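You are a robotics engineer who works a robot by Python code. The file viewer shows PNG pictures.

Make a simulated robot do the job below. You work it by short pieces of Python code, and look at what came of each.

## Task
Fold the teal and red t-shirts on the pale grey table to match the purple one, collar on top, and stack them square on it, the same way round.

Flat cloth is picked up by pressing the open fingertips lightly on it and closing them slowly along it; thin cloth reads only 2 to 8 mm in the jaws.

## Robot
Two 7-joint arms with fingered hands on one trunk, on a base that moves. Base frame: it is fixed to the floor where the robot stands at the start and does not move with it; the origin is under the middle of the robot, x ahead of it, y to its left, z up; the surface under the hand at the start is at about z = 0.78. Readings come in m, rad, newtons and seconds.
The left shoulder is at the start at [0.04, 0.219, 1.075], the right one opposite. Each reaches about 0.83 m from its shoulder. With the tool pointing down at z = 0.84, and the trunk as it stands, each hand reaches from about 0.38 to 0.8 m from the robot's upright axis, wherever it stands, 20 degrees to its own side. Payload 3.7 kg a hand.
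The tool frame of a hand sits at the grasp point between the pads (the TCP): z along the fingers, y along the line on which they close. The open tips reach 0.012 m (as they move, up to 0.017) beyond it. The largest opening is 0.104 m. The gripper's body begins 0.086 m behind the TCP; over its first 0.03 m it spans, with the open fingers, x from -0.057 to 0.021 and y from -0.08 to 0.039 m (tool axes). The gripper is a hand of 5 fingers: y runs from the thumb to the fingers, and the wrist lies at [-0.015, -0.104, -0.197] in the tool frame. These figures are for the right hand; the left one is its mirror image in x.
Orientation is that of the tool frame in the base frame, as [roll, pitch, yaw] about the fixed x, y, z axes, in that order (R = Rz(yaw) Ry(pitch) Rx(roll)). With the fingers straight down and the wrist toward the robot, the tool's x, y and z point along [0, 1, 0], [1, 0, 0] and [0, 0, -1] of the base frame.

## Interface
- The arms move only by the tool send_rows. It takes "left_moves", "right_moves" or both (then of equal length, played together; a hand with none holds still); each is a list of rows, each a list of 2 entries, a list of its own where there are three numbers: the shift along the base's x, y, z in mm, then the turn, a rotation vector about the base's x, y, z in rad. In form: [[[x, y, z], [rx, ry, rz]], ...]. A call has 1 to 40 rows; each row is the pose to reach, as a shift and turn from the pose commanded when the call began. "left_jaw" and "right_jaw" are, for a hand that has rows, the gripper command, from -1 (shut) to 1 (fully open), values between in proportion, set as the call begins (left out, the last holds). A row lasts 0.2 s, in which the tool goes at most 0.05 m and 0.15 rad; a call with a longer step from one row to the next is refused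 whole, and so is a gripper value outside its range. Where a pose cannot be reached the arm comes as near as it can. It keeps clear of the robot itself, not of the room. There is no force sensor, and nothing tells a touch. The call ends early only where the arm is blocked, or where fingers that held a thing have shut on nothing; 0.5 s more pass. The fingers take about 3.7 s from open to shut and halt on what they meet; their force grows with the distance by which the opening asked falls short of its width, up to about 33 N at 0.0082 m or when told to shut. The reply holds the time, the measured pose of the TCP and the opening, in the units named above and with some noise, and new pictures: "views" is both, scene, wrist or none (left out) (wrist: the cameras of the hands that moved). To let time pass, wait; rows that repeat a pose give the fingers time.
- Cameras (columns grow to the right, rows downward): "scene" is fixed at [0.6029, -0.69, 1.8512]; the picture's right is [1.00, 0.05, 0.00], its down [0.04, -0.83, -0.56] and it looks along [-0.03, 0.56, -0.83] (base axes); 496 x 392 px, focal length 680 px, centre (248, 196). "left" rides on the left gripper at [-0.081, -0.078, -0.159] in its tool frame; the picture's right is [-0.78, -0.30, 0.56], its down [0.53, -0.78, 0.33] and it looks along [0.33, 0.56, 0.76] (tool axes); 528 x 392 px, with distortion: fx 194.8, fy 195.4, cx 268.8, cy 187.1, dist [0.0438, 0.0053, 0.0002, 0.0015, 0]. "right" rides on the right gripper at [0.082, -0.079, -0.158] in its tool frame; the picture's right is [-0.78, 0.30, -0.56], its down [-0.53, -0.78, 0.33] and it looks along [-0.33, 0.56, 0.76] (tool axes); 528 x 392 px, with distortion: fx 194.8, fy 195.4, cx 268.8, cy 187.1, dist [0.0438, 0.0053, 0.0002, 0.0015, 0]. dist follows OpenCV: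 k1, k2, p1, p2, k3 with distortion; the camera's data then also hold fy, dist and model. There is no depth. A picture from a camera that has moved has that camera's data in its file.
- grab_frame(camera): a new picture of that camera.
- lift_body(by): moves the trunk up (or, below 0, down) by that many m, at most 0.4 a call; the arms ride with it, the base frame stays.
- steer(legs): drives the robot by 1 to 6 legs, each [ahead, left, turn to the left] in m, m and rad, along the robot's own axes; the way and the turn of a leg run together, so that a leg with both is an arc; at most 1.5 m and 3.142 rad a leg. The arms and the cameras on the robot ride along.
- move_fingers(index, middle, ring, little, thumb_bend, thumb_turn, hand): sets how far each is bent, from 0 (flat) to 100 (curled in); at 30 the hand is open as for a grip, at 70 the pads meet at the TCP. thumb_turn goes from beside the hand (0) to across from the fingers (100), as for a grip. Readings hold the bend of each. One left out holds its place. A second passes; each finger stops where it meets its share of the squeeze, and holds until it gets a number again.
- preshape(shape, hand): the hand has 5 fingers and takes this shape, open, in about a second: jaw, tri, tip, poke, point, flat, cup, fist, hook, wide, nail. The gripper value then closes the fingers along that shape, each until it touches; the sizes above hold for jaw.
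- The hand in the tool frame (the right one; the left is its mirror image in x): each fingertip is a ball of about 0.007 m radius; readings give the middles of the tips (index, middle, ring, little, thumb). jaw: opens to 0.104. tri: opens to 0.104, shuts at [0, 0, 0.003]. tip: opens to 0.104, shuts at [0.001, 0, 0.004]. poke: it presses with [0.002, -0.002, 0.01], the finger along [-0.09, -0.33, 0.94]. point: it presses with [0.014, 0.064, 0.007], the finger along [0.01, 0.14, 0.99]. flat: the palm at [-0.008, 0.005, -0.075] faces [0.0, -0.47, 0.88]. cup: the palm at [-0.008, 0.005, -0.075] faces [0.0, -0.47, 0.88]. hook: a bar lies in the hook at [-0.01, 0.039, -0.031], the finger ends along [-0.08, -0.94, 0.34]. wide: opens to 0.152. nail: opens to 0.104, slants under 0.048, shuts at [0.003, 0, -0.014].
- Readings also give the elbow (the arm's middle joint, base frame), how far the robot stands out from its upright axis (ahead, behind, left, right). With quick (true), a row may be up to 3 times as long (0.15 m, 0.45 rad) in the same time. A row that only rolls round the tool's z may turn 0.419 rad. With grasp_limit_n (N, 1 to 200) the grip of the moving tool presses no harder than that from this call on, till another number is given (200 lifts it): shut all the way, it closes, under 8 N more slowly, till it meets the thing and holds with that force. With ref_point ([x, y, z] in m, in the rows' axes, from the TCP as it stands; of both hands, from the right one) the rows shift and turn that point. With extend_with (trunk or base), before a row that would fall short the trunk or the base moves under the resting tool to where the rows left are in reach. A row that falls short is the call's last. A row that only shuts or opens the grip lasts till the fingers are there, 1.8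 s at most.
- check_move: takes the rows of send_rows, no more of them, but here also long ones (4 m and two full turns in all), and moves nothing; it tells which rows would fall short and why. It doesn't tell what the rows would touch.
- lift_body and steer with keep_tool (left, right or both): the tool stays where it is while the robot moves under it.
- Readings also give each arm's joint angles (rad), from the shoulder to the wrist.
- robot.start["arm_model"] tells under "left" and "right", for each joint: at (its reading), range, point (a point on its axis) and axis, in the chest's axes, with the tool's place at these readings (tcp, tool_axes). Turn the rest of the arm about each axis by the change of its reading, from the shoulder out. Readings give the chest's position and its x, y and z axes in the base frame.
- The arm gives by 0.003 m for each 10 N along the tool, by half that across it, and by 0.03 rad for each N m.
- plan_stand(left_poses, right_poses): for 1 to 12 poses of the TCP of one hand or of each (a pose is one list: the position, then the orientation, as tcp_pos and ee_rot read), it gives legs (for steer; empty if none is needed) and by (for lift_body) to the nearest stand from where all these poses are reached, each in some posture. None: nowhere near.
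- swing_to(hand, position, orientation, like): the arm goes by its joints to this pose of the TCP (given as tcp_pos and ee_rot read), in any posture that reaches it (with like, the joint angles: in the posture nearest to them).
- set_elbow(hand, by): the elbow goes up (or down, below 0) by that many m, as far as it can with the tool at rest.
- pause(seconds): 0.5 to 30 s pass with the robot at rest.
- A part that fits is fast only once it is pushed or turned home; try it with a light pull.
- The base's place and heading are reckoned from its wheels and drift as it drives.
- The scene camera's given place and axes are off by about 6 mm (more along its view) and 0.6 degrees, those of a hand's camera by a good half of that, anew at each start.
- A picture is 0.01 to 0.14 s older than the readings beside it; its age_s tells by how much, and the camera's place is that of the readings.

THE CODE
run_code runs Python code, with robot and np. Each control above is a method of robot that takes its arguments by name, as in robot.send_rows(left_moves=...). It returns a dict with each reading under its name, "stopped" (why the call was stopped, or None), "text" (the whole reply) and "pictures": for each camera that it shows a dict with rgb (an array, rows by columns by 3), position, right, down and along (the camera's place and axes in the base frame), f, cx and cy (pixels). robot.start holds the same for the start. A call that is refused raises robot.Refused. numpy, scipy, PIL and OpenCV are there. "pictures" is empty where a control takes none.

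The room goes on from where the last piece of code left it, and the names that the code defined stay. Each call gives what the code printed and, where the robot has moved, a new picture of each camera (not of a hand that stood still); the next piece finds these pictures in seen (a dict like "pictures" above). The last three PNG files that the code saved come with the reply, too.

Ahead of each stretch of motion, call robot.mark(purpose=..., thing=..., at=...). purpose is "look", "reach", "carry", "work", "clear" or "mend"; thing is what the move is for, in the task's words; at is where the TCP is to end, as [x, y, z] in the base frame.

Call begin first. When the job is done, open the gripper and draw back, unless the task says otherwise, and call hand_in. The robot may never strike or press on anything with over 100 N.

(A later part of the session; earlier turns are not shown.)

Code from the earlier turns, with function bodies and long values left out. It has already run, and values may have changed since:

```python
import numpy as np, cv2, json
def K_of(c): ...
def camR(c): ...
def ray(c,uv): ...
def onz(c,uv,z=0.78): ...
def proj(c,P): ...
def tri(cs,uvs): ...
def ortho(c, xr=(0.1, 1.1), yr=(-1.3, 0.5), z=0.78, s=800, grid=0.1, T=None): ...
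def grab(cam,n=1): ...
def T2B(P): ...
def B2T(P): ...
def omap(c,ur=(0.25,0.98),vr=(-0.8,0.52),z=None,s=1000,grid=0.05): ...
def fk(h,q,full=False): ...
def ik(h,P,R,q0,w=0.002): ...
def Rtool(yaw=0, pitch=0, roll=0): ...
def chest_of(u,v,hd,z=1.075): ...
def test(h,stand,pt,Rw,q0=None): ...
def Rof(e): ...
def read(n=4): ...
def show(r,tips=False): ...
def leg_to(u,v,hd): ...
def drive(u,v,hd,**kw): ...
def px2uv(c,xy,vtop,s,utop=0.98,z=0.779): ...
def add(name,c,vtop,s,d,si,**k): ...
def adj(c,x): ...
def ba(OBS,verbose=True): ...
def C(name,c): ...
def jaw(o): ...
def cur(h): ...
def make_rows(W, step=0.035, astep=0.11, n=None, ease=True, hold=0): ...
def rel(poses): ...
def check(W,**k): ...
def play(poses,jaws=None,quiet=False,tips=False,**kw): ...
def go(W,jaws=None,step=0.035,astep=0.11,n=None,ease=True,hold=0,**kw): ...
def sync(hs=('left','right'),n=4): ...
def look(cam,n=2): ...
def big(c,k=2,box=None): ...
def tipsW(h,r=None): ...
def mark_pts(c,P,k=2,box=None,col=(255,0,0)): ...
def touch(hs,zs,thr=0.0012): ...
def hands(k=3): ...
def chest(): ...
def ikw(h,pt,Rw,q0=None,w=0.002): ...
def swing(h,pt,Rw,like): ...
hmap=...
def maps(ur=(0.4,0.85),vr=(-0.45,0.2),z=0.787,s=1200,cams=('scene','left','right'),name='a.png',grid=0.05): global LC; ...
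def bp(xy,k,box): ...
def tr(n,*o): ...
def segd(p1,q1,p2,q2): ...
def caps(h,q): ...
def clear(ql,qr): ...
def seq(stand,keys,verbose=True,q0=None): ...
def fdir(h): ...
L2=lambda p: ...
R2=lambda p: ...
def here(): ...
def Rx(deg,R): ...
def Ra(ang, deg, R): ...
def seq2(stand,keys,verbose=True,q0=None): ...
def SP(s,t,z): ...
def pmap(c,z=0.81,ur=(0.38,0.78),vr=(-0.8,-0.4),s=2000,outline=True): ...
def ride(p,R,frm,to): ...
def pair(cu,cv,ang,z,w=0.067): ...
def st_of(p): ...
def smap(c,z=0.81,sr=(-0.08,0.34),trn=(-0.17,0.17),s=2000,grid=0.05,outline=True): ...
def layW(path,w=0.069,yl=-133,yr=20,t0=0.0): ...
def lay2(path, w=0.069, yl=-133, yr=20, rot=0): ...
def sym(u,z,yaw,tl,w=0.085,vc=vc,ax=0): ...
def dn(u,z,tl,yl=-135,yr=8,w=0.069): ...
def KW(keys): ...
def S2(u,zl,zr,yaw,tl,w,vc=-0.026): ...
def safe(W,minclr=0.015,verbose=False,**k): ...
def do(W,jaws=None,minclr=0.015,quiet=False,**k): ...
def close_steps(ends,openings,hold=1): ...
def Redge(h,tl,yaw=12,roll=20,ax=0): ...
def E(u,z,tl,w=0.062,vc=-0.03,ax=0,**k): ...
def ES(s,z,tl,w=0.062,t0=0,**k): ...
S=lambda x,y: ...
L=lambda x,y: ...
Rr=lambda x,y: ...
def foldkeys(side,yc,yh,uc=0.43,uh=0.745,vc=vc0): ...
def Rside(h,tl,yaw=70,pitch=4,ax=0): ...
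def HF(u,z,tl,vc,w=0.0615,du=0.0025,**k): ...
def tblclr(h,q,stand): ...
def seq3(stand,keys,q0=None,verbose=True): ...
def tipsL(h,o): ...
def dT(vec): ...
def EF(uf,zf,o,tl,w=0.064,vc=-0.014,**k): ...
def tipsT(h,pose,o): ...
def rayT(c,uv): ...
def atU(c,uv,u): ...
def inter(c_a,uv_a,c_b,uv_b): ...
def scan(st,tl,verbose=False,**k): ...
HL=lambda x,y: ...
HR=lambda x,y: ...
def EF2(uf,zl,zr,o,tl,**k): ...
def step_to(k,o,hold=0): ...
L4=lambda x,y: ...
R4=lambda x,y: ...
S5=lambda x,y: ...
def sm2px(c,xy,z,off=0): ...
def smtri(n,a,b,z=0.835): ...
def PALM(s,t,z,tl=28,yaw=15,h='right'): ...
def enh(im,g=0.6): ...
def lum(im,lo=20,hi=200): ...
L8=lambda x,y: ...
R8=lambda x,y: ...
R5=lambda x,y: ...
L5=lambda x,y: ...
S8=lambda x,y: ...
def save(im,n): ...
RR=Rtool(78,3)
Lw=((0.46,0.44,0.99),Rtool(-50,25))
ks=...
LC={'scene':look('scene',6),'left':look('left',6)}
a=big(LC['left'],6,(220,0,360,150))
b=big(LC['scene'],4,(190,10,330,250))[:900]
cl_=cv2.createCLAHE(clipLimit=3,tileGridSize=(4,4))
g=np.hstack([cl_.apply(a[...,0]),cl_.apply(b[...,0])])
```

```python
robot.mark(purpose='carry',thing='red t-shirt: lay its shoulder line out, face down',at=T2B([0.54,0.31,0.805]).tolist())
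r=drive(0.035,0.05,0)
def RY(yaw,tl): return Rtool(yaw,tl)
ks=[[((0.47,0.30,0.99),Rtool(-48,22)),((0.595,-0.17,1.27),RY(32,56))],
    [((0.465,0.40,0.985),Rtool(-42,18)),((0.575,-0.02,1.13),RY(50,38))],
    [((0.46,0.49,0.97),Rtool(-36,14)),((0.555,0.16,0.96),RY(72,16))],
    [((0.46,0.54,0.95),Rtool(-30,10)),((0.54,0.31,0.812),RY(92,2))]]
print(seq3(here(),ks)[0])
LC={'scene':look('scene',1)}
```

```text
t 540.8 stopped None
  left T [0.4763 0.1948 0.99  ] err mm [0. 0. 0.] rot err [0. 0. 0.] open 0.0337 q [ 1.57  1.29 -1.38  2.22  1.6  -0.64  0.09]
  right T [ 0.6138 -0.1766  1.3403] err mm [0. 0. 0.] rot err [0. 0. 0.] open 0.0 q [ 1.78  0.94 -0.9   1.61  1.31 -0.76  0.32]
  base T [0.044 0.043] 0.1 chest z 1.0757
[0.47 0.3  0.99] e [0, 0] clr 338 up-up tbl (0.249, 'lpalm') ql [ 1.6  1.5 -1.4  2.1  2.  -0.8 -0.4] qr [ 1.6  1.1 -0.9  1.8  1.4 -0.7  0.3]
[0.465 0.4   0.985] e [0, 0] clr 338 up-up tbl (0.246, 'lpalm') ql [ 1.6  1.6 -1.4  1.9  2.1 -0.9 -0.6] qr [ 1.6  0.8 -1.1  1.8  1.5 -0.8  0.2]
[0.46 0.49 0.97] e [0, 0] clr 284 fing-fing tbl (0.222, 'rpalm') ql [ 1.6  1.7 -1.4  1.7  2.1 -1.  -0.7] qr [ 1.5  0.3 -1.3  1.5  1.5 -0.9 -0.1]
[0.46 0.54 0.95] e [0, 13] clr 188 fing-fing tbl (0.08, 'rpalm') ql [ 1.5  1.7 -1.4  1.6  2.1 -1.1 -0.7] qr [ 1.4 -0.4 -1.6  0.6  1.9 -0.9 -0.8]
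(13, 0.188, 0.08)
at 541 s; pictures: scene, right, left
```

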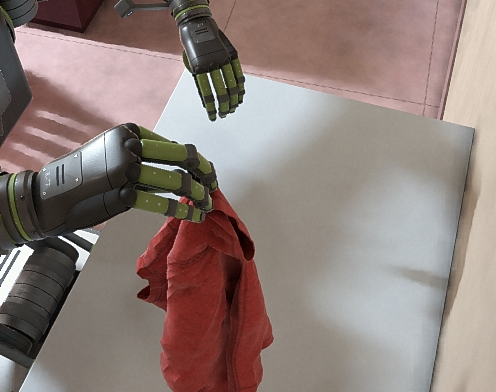

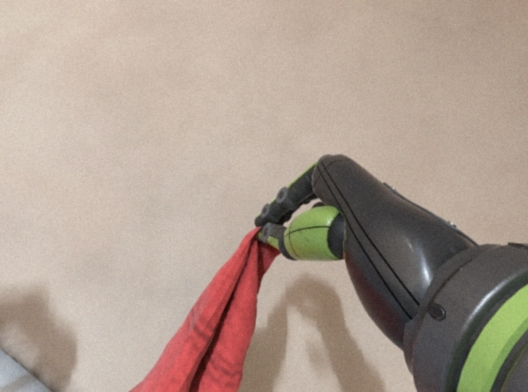

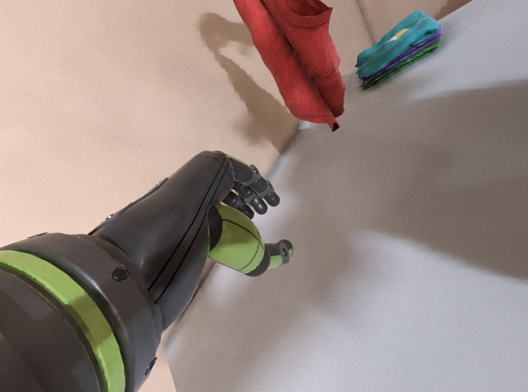

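```python
ks=[[((0.475,0.25,0.99),Rtool(-49,23)),((0.585,-0.225,1.315),RY(29,59))],
    [((0.465,0.37,0.985),Rtool(-42,18)),((0.565,-0.06,1.15),RY(48,40))],
    [((0.455,0.46,0.965),Rtool(-36,13)),((0.54,0.13,0.96),RY(72,16))],
    [((0.45,0.50,0.94),Rtool(-30,9)),((0.52,0.278,0.81),RY(95,2))]]
print(seq3(here(),ks)[0])
r=do(KW(ks),step=0.033,astep=0.1,hold=1)
maps(ur=(0.28,0.85),vr=(-0.32,0.42),z=0.787,s=1200,name='a.png')
```

```text
[0.475 0.25  0.99 ] e [0, 0] clr 338 up-up tbl (0.248, 'lpalm') ql [ 1.6  1.4 -1.4  2.2  1.8 -0.7 -0.2] qr [ 1.7  1.1 -0.8  1.7  1.5 -0.7  0.2]
[0.465 0.37  0.985] e [0, 0] clr 338 up-up tbl (0.246, 'lpalm') ql [ 1.6  1.6 -1.4  2.   2.  -0.9 -0.4] qr [ 1.5  0.9 -1.   1.9  1.5 -0.8  0.2]
[0.455 0.46  0.965] e [0, 0] clr 281 fing-fing tbl (0.221, 'rup') ql [ 1.6  1.7 -1.4  1.8  2.1 -1.  -0.6] qr [ 1.5  0.4 -1.3  1.6  1.5 -0.9 -0.1]
[0.45 0.5  0.94] e [0, 0] clr 168 fing-fing tbl (0.077, 'rpalm') ql [ 1.5  1.7 -1.4  1.8  2.  -1.  -0.6] qr [ 1.3 -0.3 -1.3  0.8  1.6 -1.1 -0.8]
(0, 0.168, 0.077)
31 rows clr 168 fing-fing (now 338) ikerr 0 | every row is in reach 
t 552.0 stopped None
  left T [0.4508 0.4999 0.9402] err mm [ 0.8 -0.1  0.2] rot err [-0.004 -0.002 -0.002] open 0.0337 q [ 1.49  1.72 -1.36  1.8   2.   -0.98 -0.55]
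  right T [0.5197 0.279  0.8098] err mm [-0.3  1.  -0.2] rot err [-0.     0.002  0.004] open 0.0 q [ 1.38 -0.26 -1.49  0.77  1.81 -1.   -0.78]
  base T [0.044 0.043] 0.1 chest z 1.0758
at 552 s; pictures: scene, right, left, a.png
```

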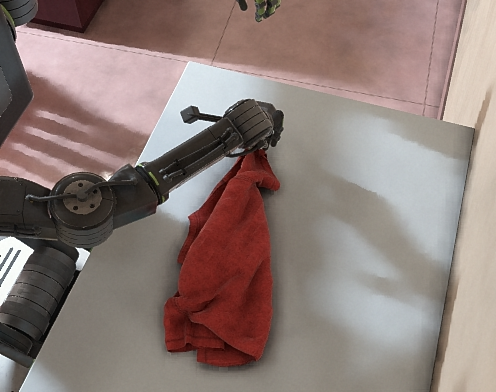

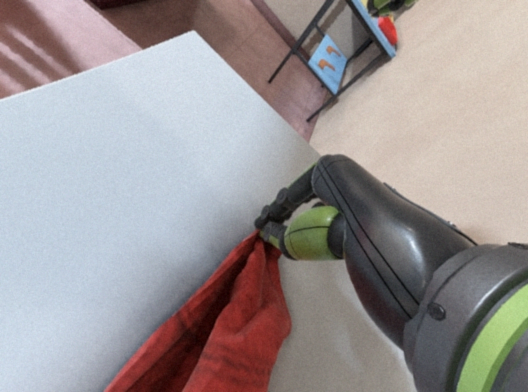

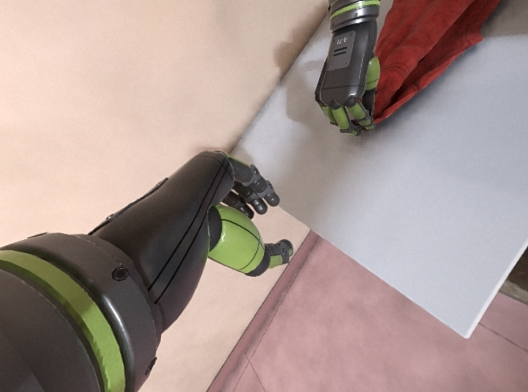

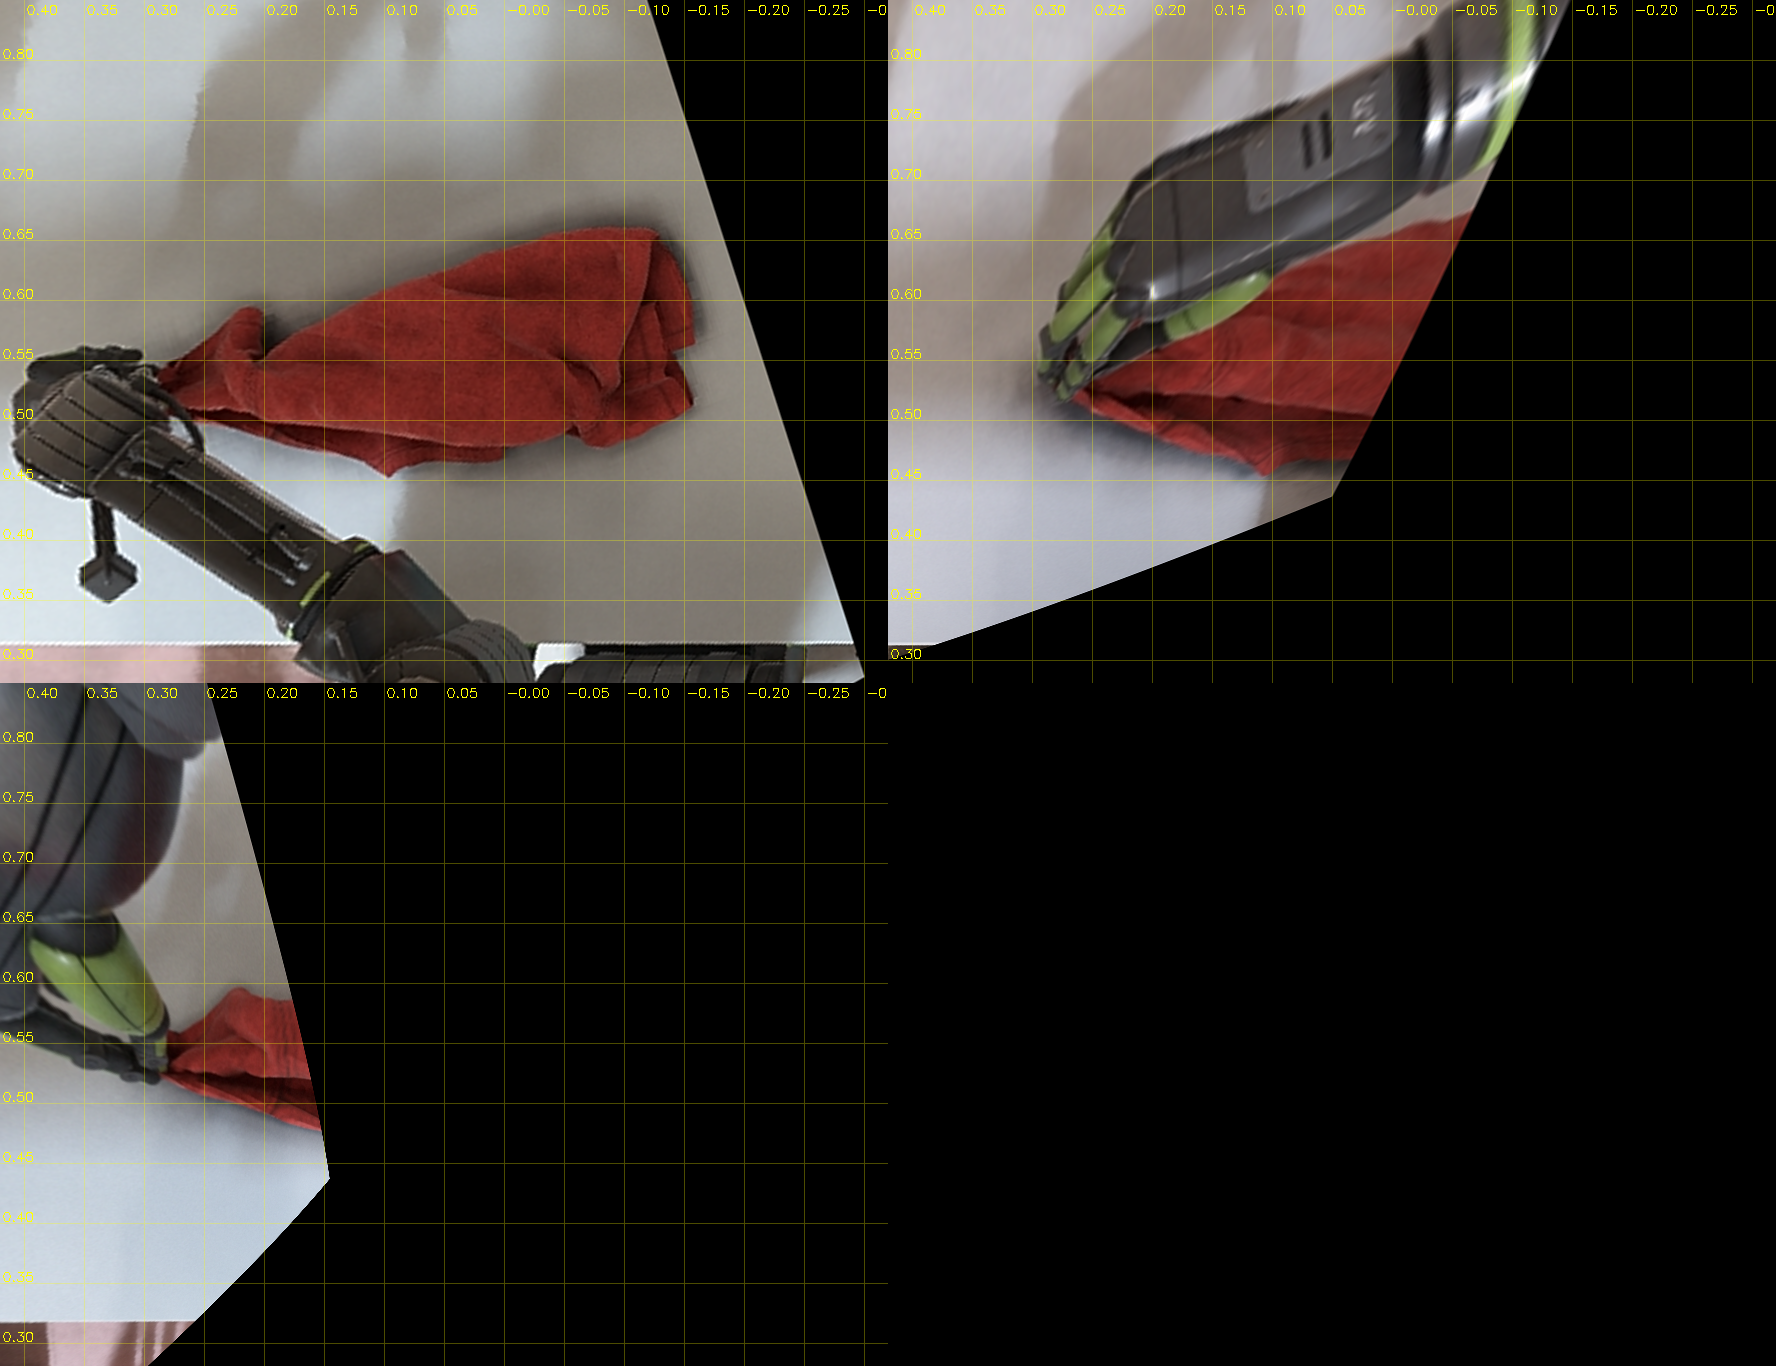

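```python
R_=RY(95,2)
r=close_steps({'right':((0.52,0.282,0.80),R_)},[0.034])
robot.mark(purpose='reach',thing='red t-shirt: both sleeves',at=T2B([0.50,-0.125,0.79]).tolist())
W={'right':[((0.518,0.285,0.835),RY(93,2)),((0.50,0.15,0.895),RY(65,4)),((0.48,-0.03,0.90),RY(32,4)),((0.485,-0.125,0.87),RY(15,3))],
   'left':[((0.452,0.495,0.938),Rtool(-30,8)),((0.46,0.45,0.925),Rtool(-29,7)),((0.48,0.34,0.90),Rtool(-28,4)),((0.495,0.275,0.87),Rtool(-27,3))]}
r=do(W,step=0.04,astep=0.12,hold=1)
maps(ur=(0.38,0.72),vr=(-0.25,0.37),z=0.787,s=1550,name='a.png')
```

```text
0 553.3 {'right': (0.034, np.float64(0.2))} None
17 rows clr 148 fing-fing (now 167) ikerr 0 | every row is in reach 
t 557.7 stopped None
  left T [0.4955 0.2753 0.8695] err mm [ 0.5  0.3 -0.5] rot err [-0.002 -0.    -0.006] open 0.0337 q [ 1.41  1.24 -1.44  2.13  1.19 -0.95  0.52]
  right T [ 0.4847 -0.1239  0.8699] err mm [-0.3  1.1 -0.1] rot err [ 0.003 -0.003  0.003] open 0.034 q [ 1.7   1.03 -1.78  2.26  0.92 -1.1   1.16]
  base T [0.044 0.043] 0.1 chest z 1.0759
at 558 s; pictures: scene, right, left, a.png
```

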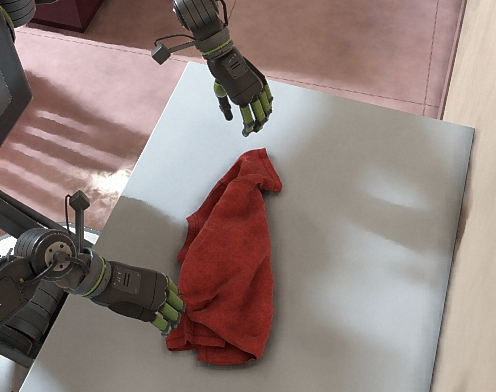

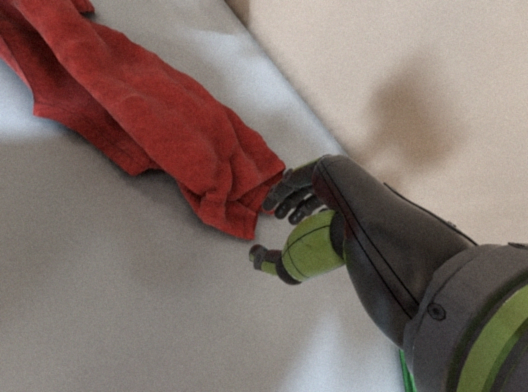

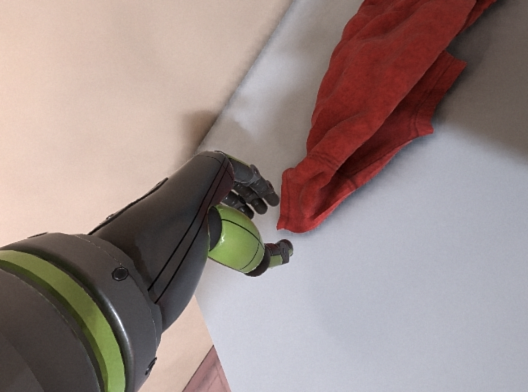

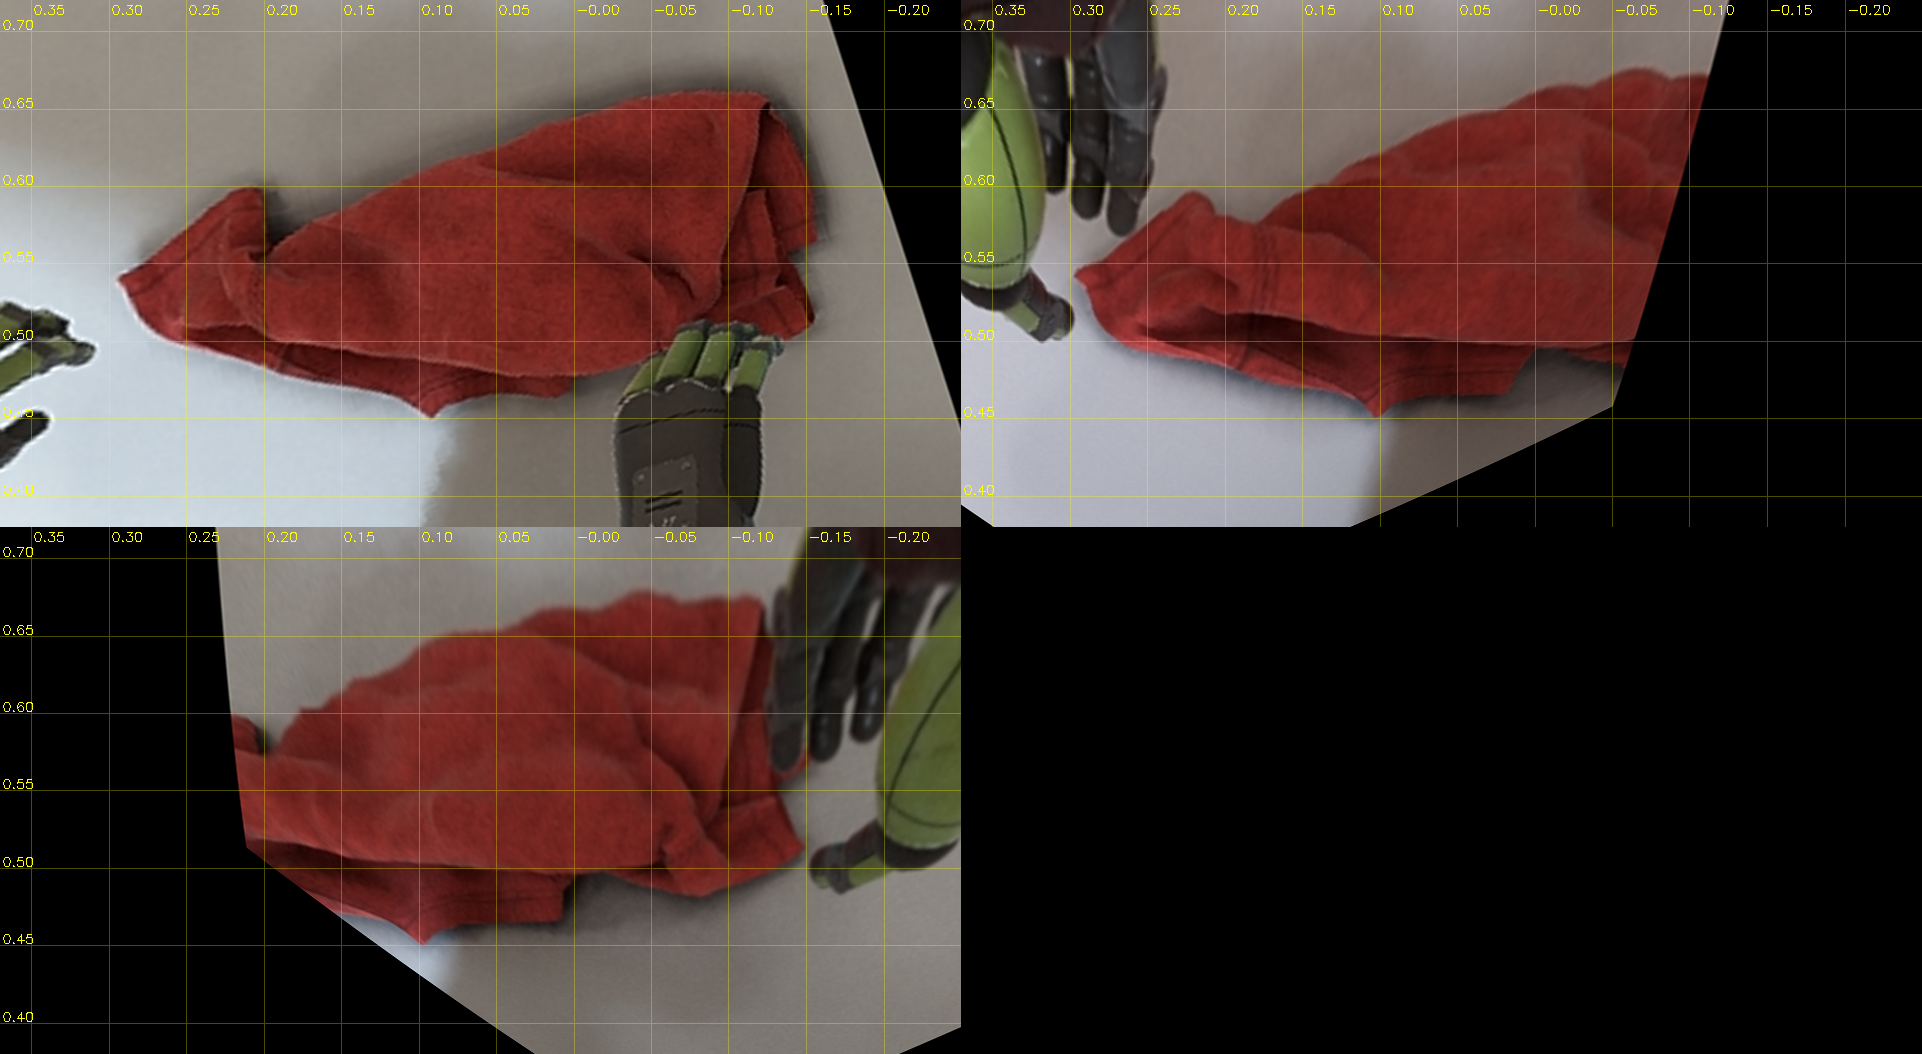

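```python
a=big(LC['right'],8,(140,130,290,255)); 
cl_=cv2.createCLAHE(clipLimit=2.5,tileGridSize=(3,3))
b=big(LC['scene'],10,(150,280,230,380))
g=np.hstack([cl_.apply(a[...,0]),cl_.apply(b[...,0])]); save(np.dstack([g,g,g]),'b.png'); save(enh(np.hstack([a,b]),0.65),'a.png')
save(enh(big(LC['left'],7,(260,90,460,250)),0.7),'c.png')
```

```text
at 558 s; pictures: b.png, a.png, c.png
```

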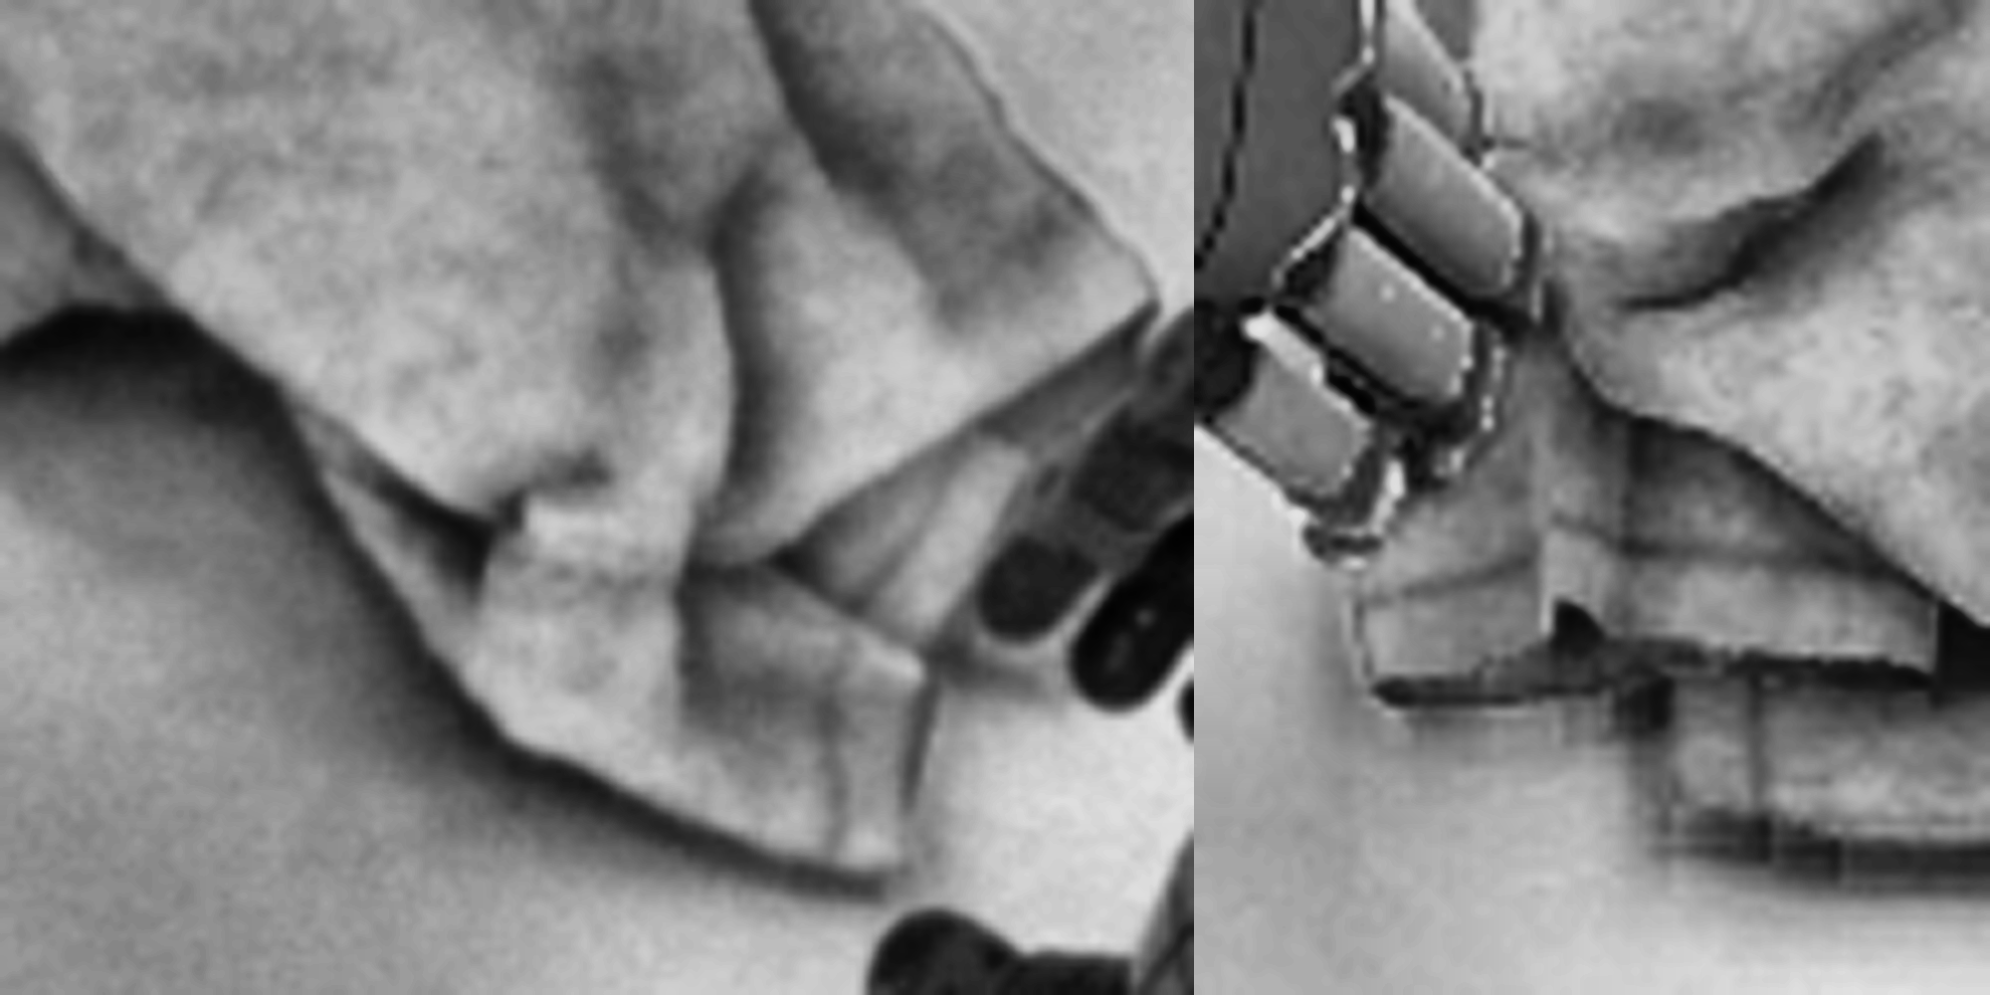

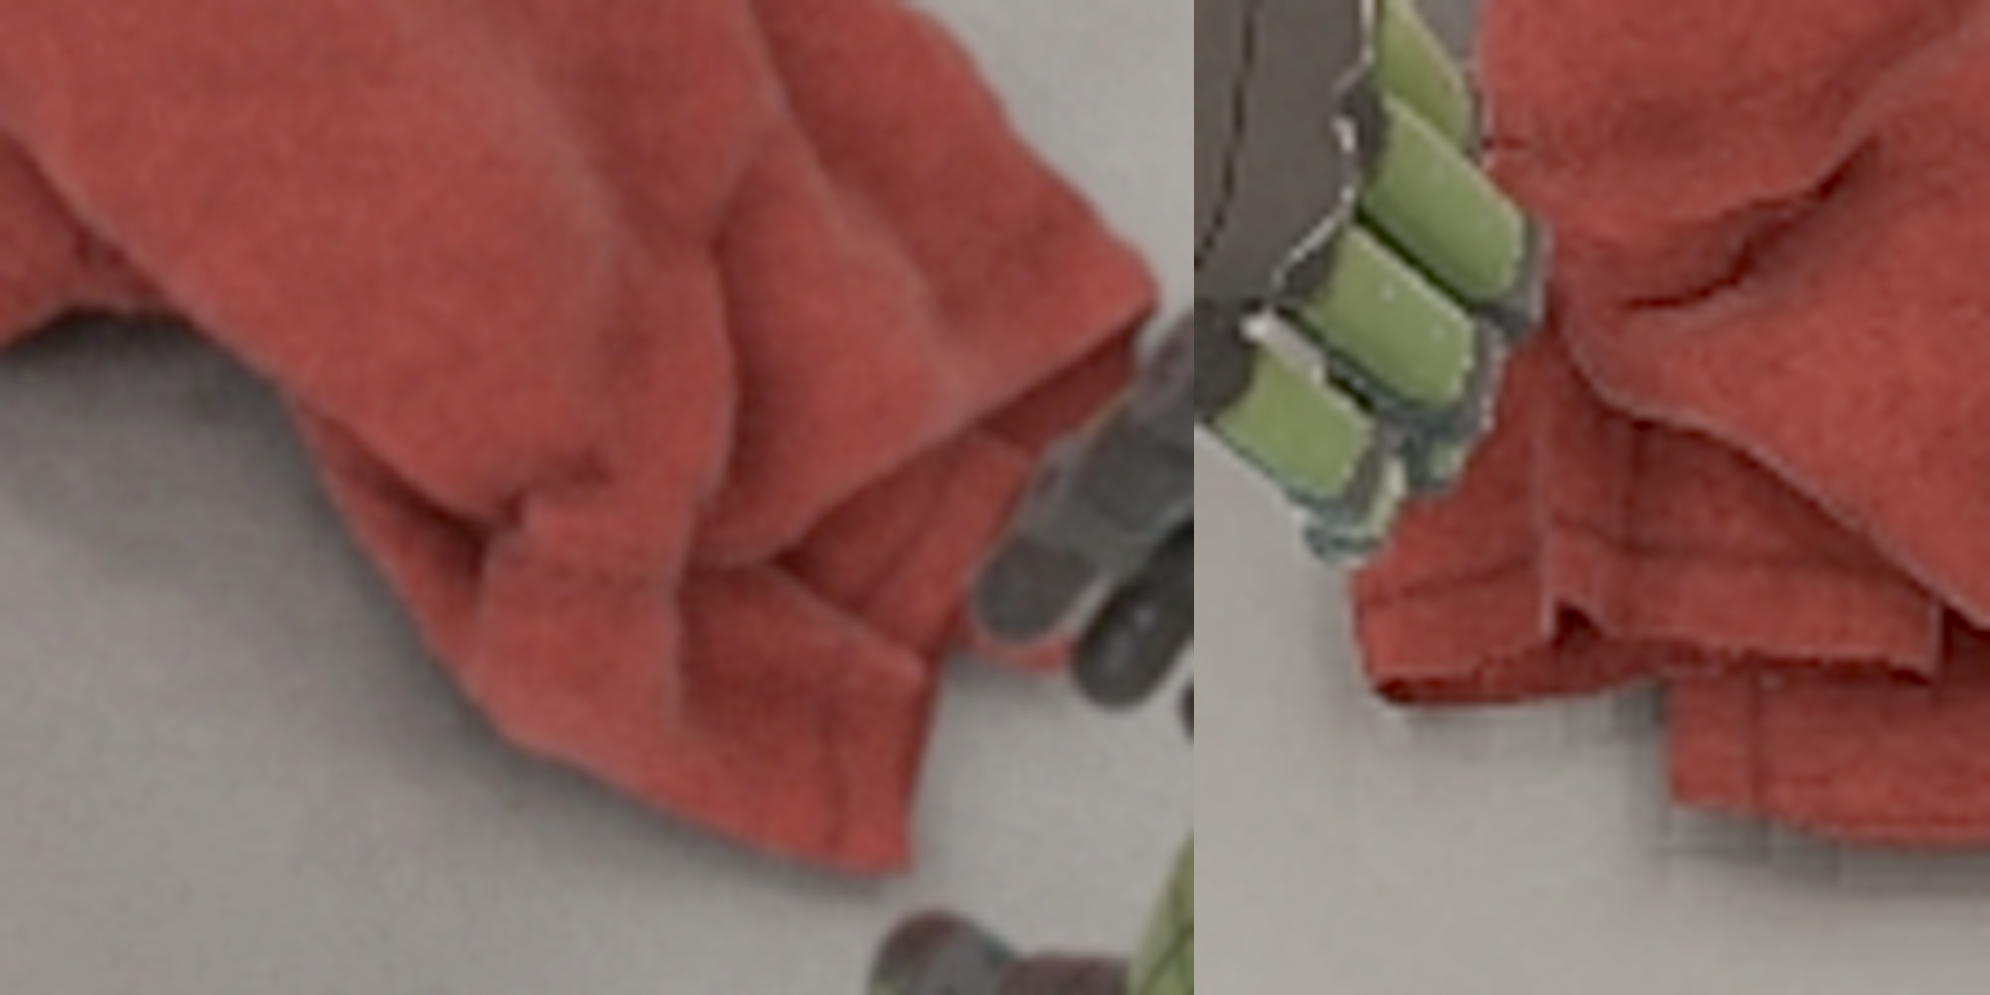

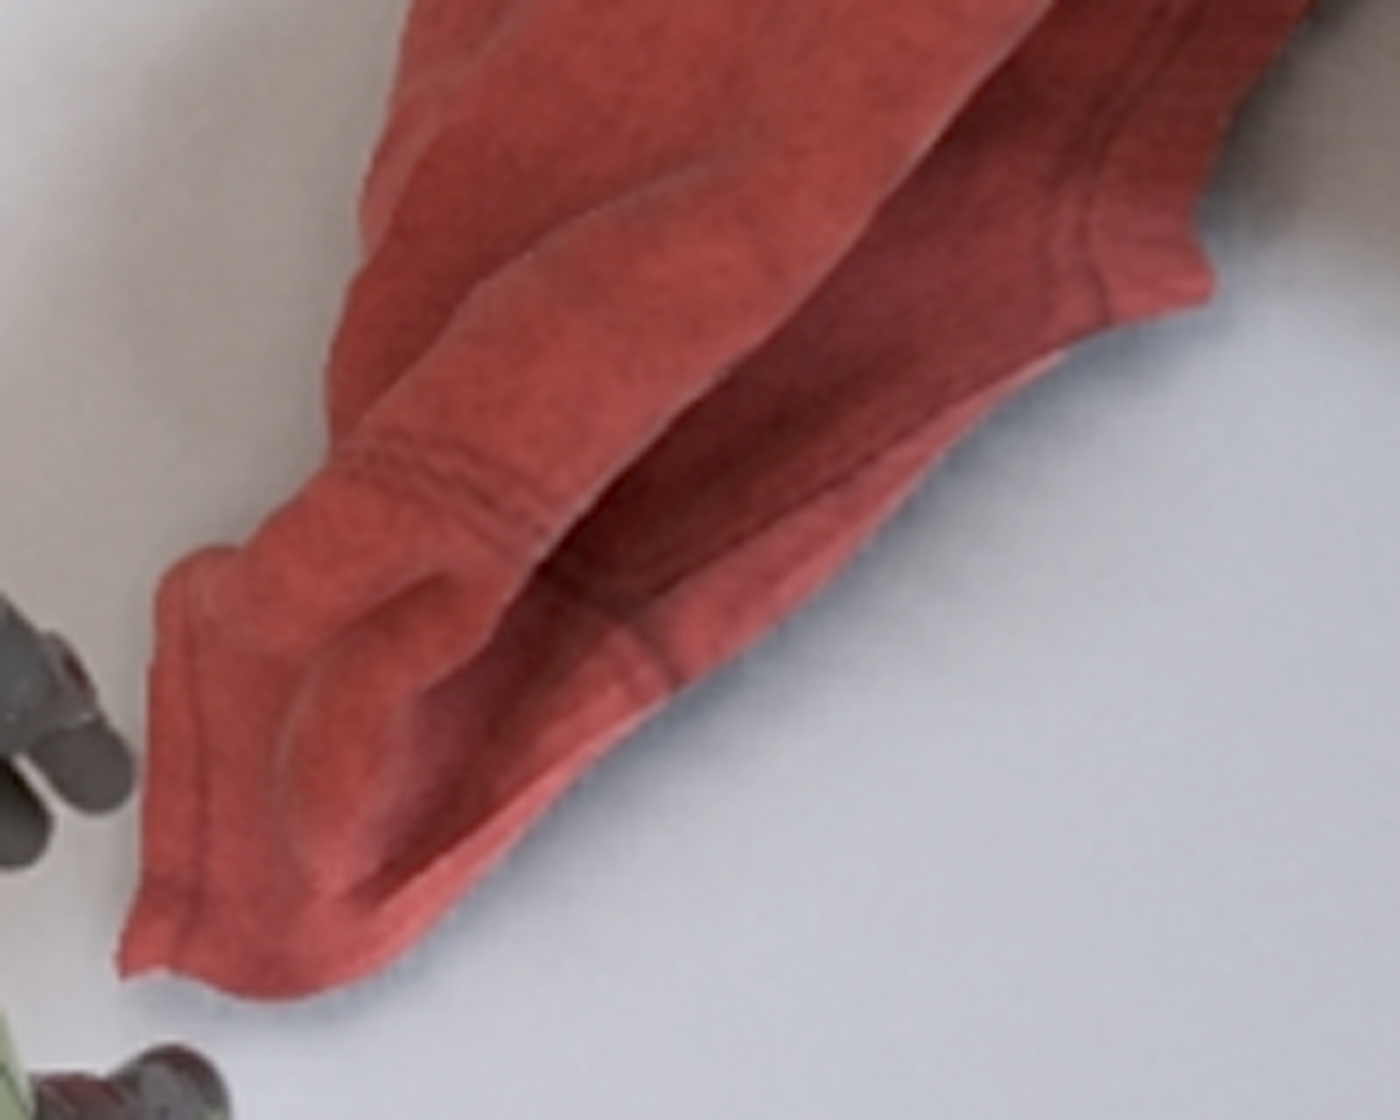

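```python
RL=Rtool(-45,2); RR=Rtool(28,2)
r=do({'left':[((0.517,0.279,0.82),RL),((0.52,0.277,0.7882),RL)],'right':[((0.503,-0.119,0.82),RR),((0.505,-0.118,0.7889),RR)]},step=0.02,hold=1)
hmap(0.785)
```

```text
7 rows clr 262 cam-cam (now 252) ikerr 0 | every row is in reach 
t 559.5 stopped None
  left T [0.52   0.2776 0.79  ] err mm [-0.   0.6  1.8] rot err [ 0.    -0.003  0.003] open 0.0343 q [ 1.26  1.14 -1.49  1.86  1.44 -0.74 -0.08]
  right T [ 0.5041 -0.1172  0.7912] err mm [-0.9  0.8  2.3] rot err [0.002 0.001 0.   ] open 0.0343 q [ 1.52  0.98 -1.84  2.08  0.86 -0.81  0.9 ]
  base T [0.044 0.043] 0.1 chest z 1.0761
at 560 s; pictures: scene, right, left, hmap.png
```

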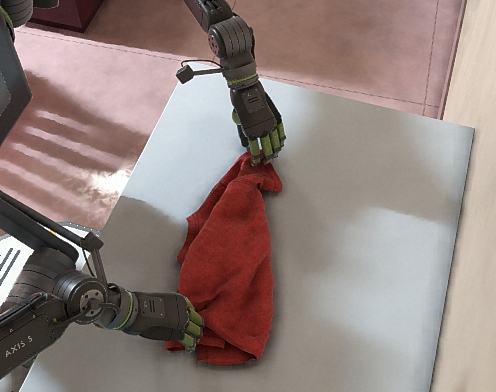

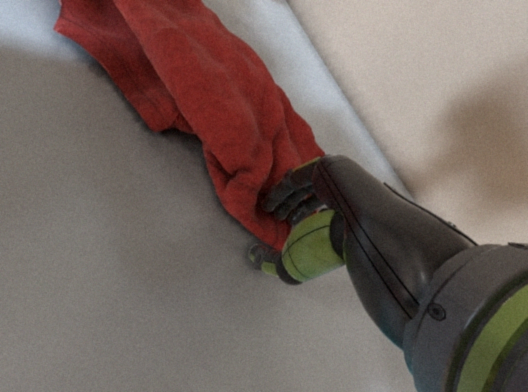

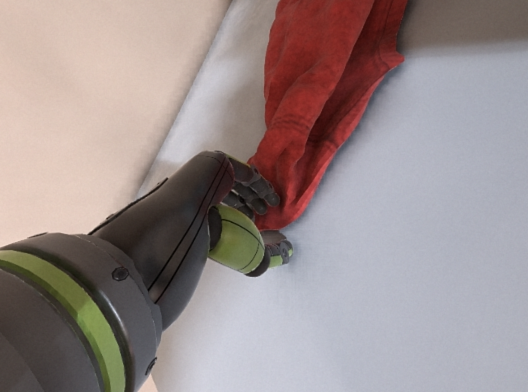

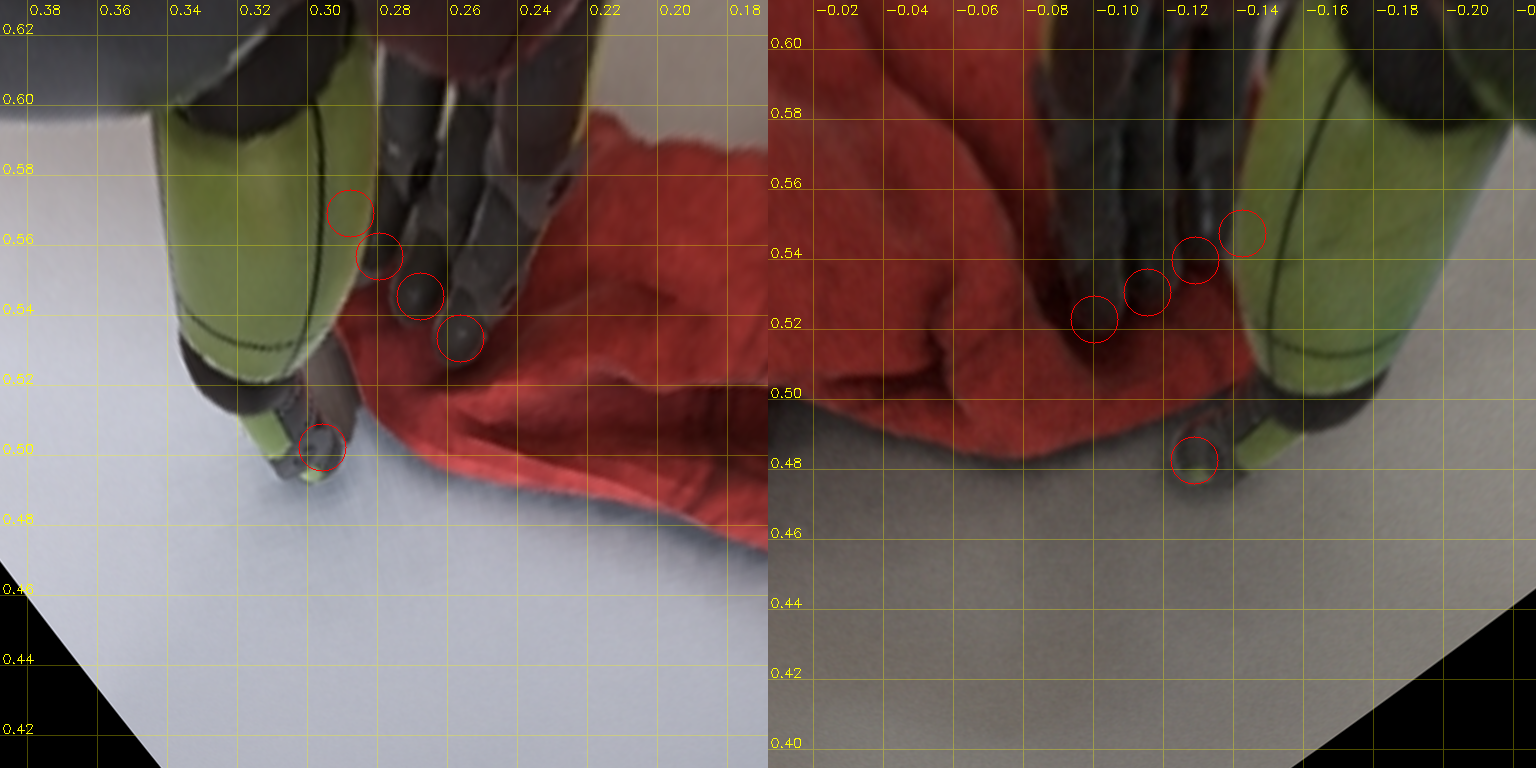

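```python
r=close_steps({'left':((0.524,0.273,0.7886),RL),'right':((0.510,-0.116,0.7892),RR)},[0.016,0.0])
robot.mark(purpose='work',thing='red t-shirt: lift it by both sleeves and lay it flat, face down',at=T2B([0.40,0.27,0.80]).tolist())
r=do({'left':[((0.522,0.275,0.84),Rtool(-38,3))],'right':[((0.512,-0.122,0.84),Rtool(27,3))]},step=0.02,hold=1)
hands()
```

```text
0 560.2 {'left': (0.0208, np.float64(1.9)), 'right': (0.0215, np.float64(2.4))} None
1 561.2 {'left': (0.0066, np.float64(0.2)), 'right': (0.0066, np.float64(0.8))} None
5 rows clr 299 cam-cam (now 305) ikerr 0 | every row is in reach 
t 563.1 stopped None
  left T [0.5222 0.2751 0.8397] err mm [ 0.2  0.1 -0.3] rot err [ 0.003 -0.003 -0.004] open 0.001 q [ 1.36  1.17 -1.47  1.96  1.36 -0.83  0.15]
  right T [ 0.5114 -0.1218  0.8403] err mm [-0.6  0.2  0.3] rot err [-0.001 -0.003 -0.001] open 0.0 q [ 1.65  1.01 -1.82  2.11  0.99 -0.86  0.86]
  base T [0.044 0.043] 0.1 chest z 1.0758
at 563 s; pictures: scene, right, left, hands.png
```

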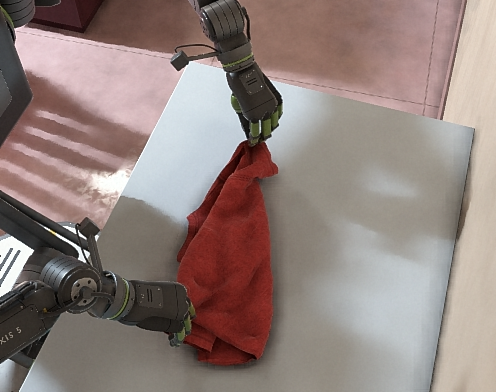

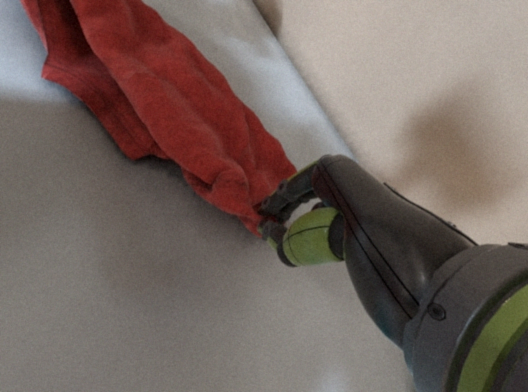

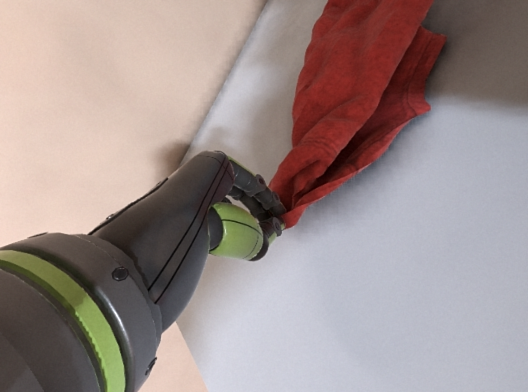

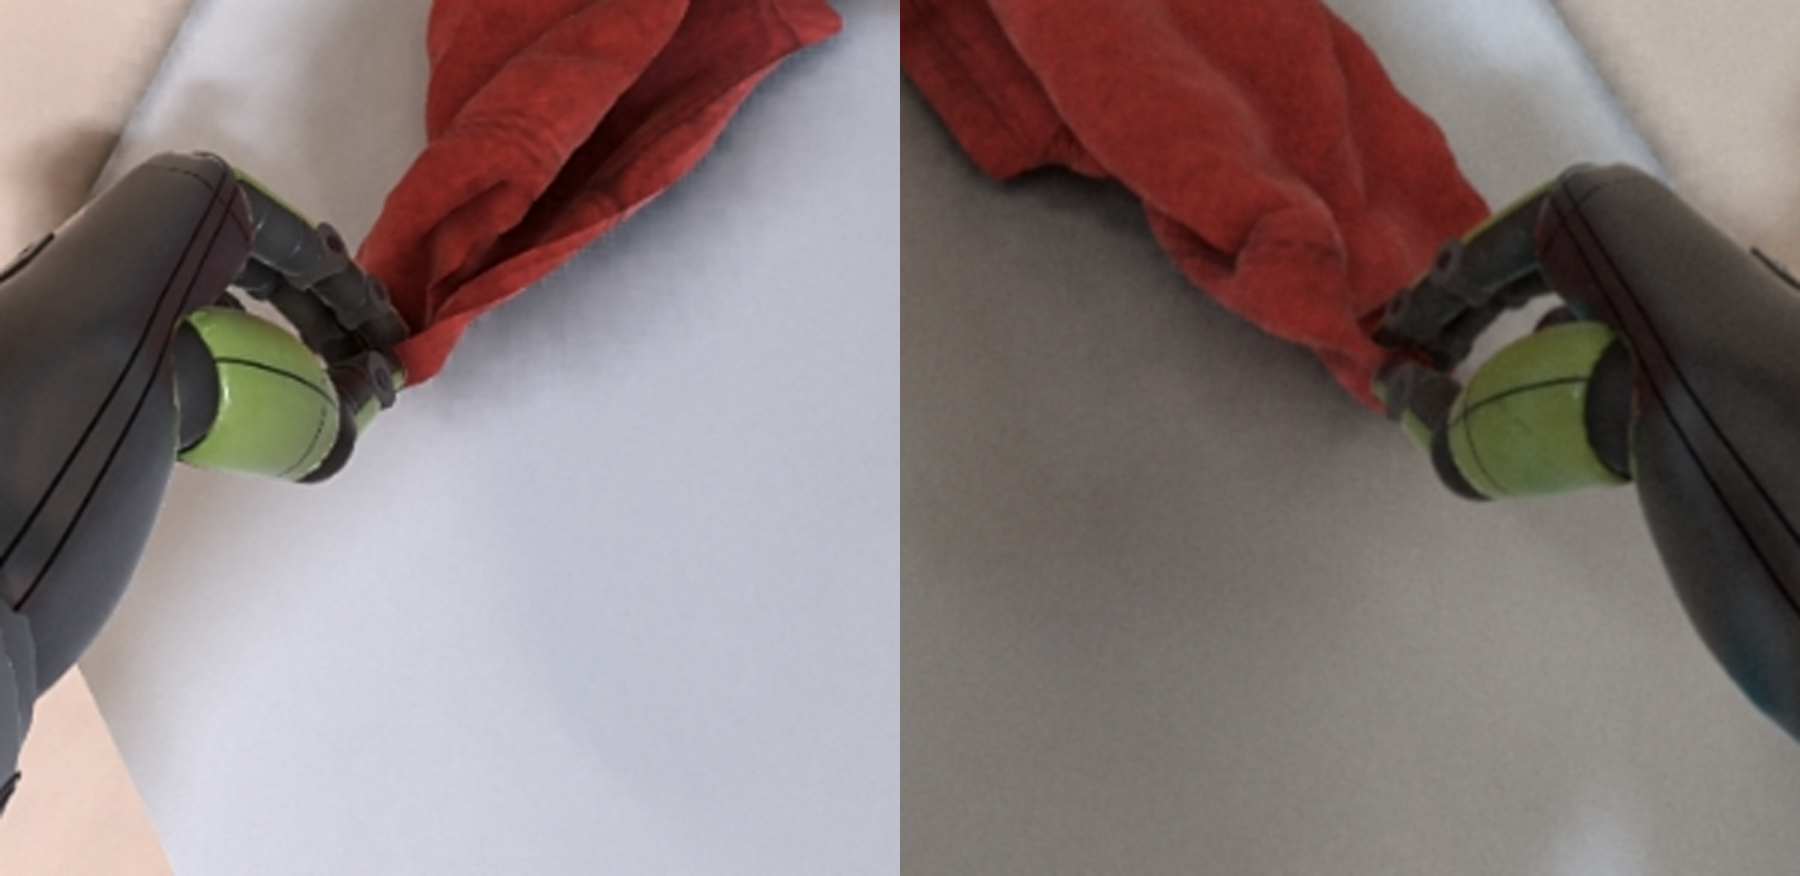

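```python
vR=0.045
def SH(u,z,tl,w,yaw=22,vc=None):
    vc=vR if vc is None else vc
    return [((u,vc+w,z),Ra(0,tl,Rtool(-yaw,0))),((u,vc-w,z),Ra(0,tl,Rtool(yaw,0)))]
ks=[SH(0.56,0.96,10,0.208,27,0.068),SH(0.66,1.10,25,0.216,24,0.055),SH(0.75,1.21,42,0.22,22)]
print(seq3(here(),ks)[0])
r=do(KW(ks),step=0.035,astep=0.1,hold=4)
LC={k:look(k,2) for k in ['scene','left','right']}
save(enh(np.hstack([big(LC['left'],2),big(LC['right'],2)]),0.8),'a.png')
```

```text
[0.56  0.276 0.96 ] e [0, 0] clr 285 cam-cam tbl (0.226, 'lpalm') ql [ 1.6  1.1 -1.4  2.   1.3 -1.1  0.4] qr [ 1.9  1.  -1.7  2.   1.2 -1.   0.6]
[0.66  0.271 1.1  ] e [0, 0] clr 289 cam-cam tbl (0.289, 'lup') ql [ 1.8  0.9 -1.3  1.6  1.2 -1.   0.3] qr [ 2.   0.9 -1.6  1.6  1.3 -0.9  0.4]
[0.75  0.265 1.21 ] e [0, 0] clr 289 cam-cam tbl (0.301, 'lup') ql [ 1.8  0.7 -1.3  1.2  1.1 -0.8  0.2] qr [ 2.   0.7 -1.6  1.2  1.2 -0.7  0.3]
(0, 0.285, 0.226)
20 rows clr 286 cam-cam (now 298) ikerr 0 | every row is in reach 
t 567.4 stopped None
  left T [0.7506 0.2647 1.2094] err mm [ 0.6 -0.3 -0.6] rot err [ 0.001 -0.002 -0.003] open 0.0 q [ 1.82  0.67 -1.23  1.24  1.1  -0.83  0.18]
  right T [ 0.7498 -0.1749  1.2098] err mm [-0.2  0.1 -0.2] rot err [-0.003 -0.003 -0.   ] open 0.0 q [ 2.01  0.7  -1.57  1.25  1.23 -0.7   0.28]
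  base T [0.044 0.043] 0.1 chest z 1.0759
at 568 s; pictures: scene, right, left, a.png
```

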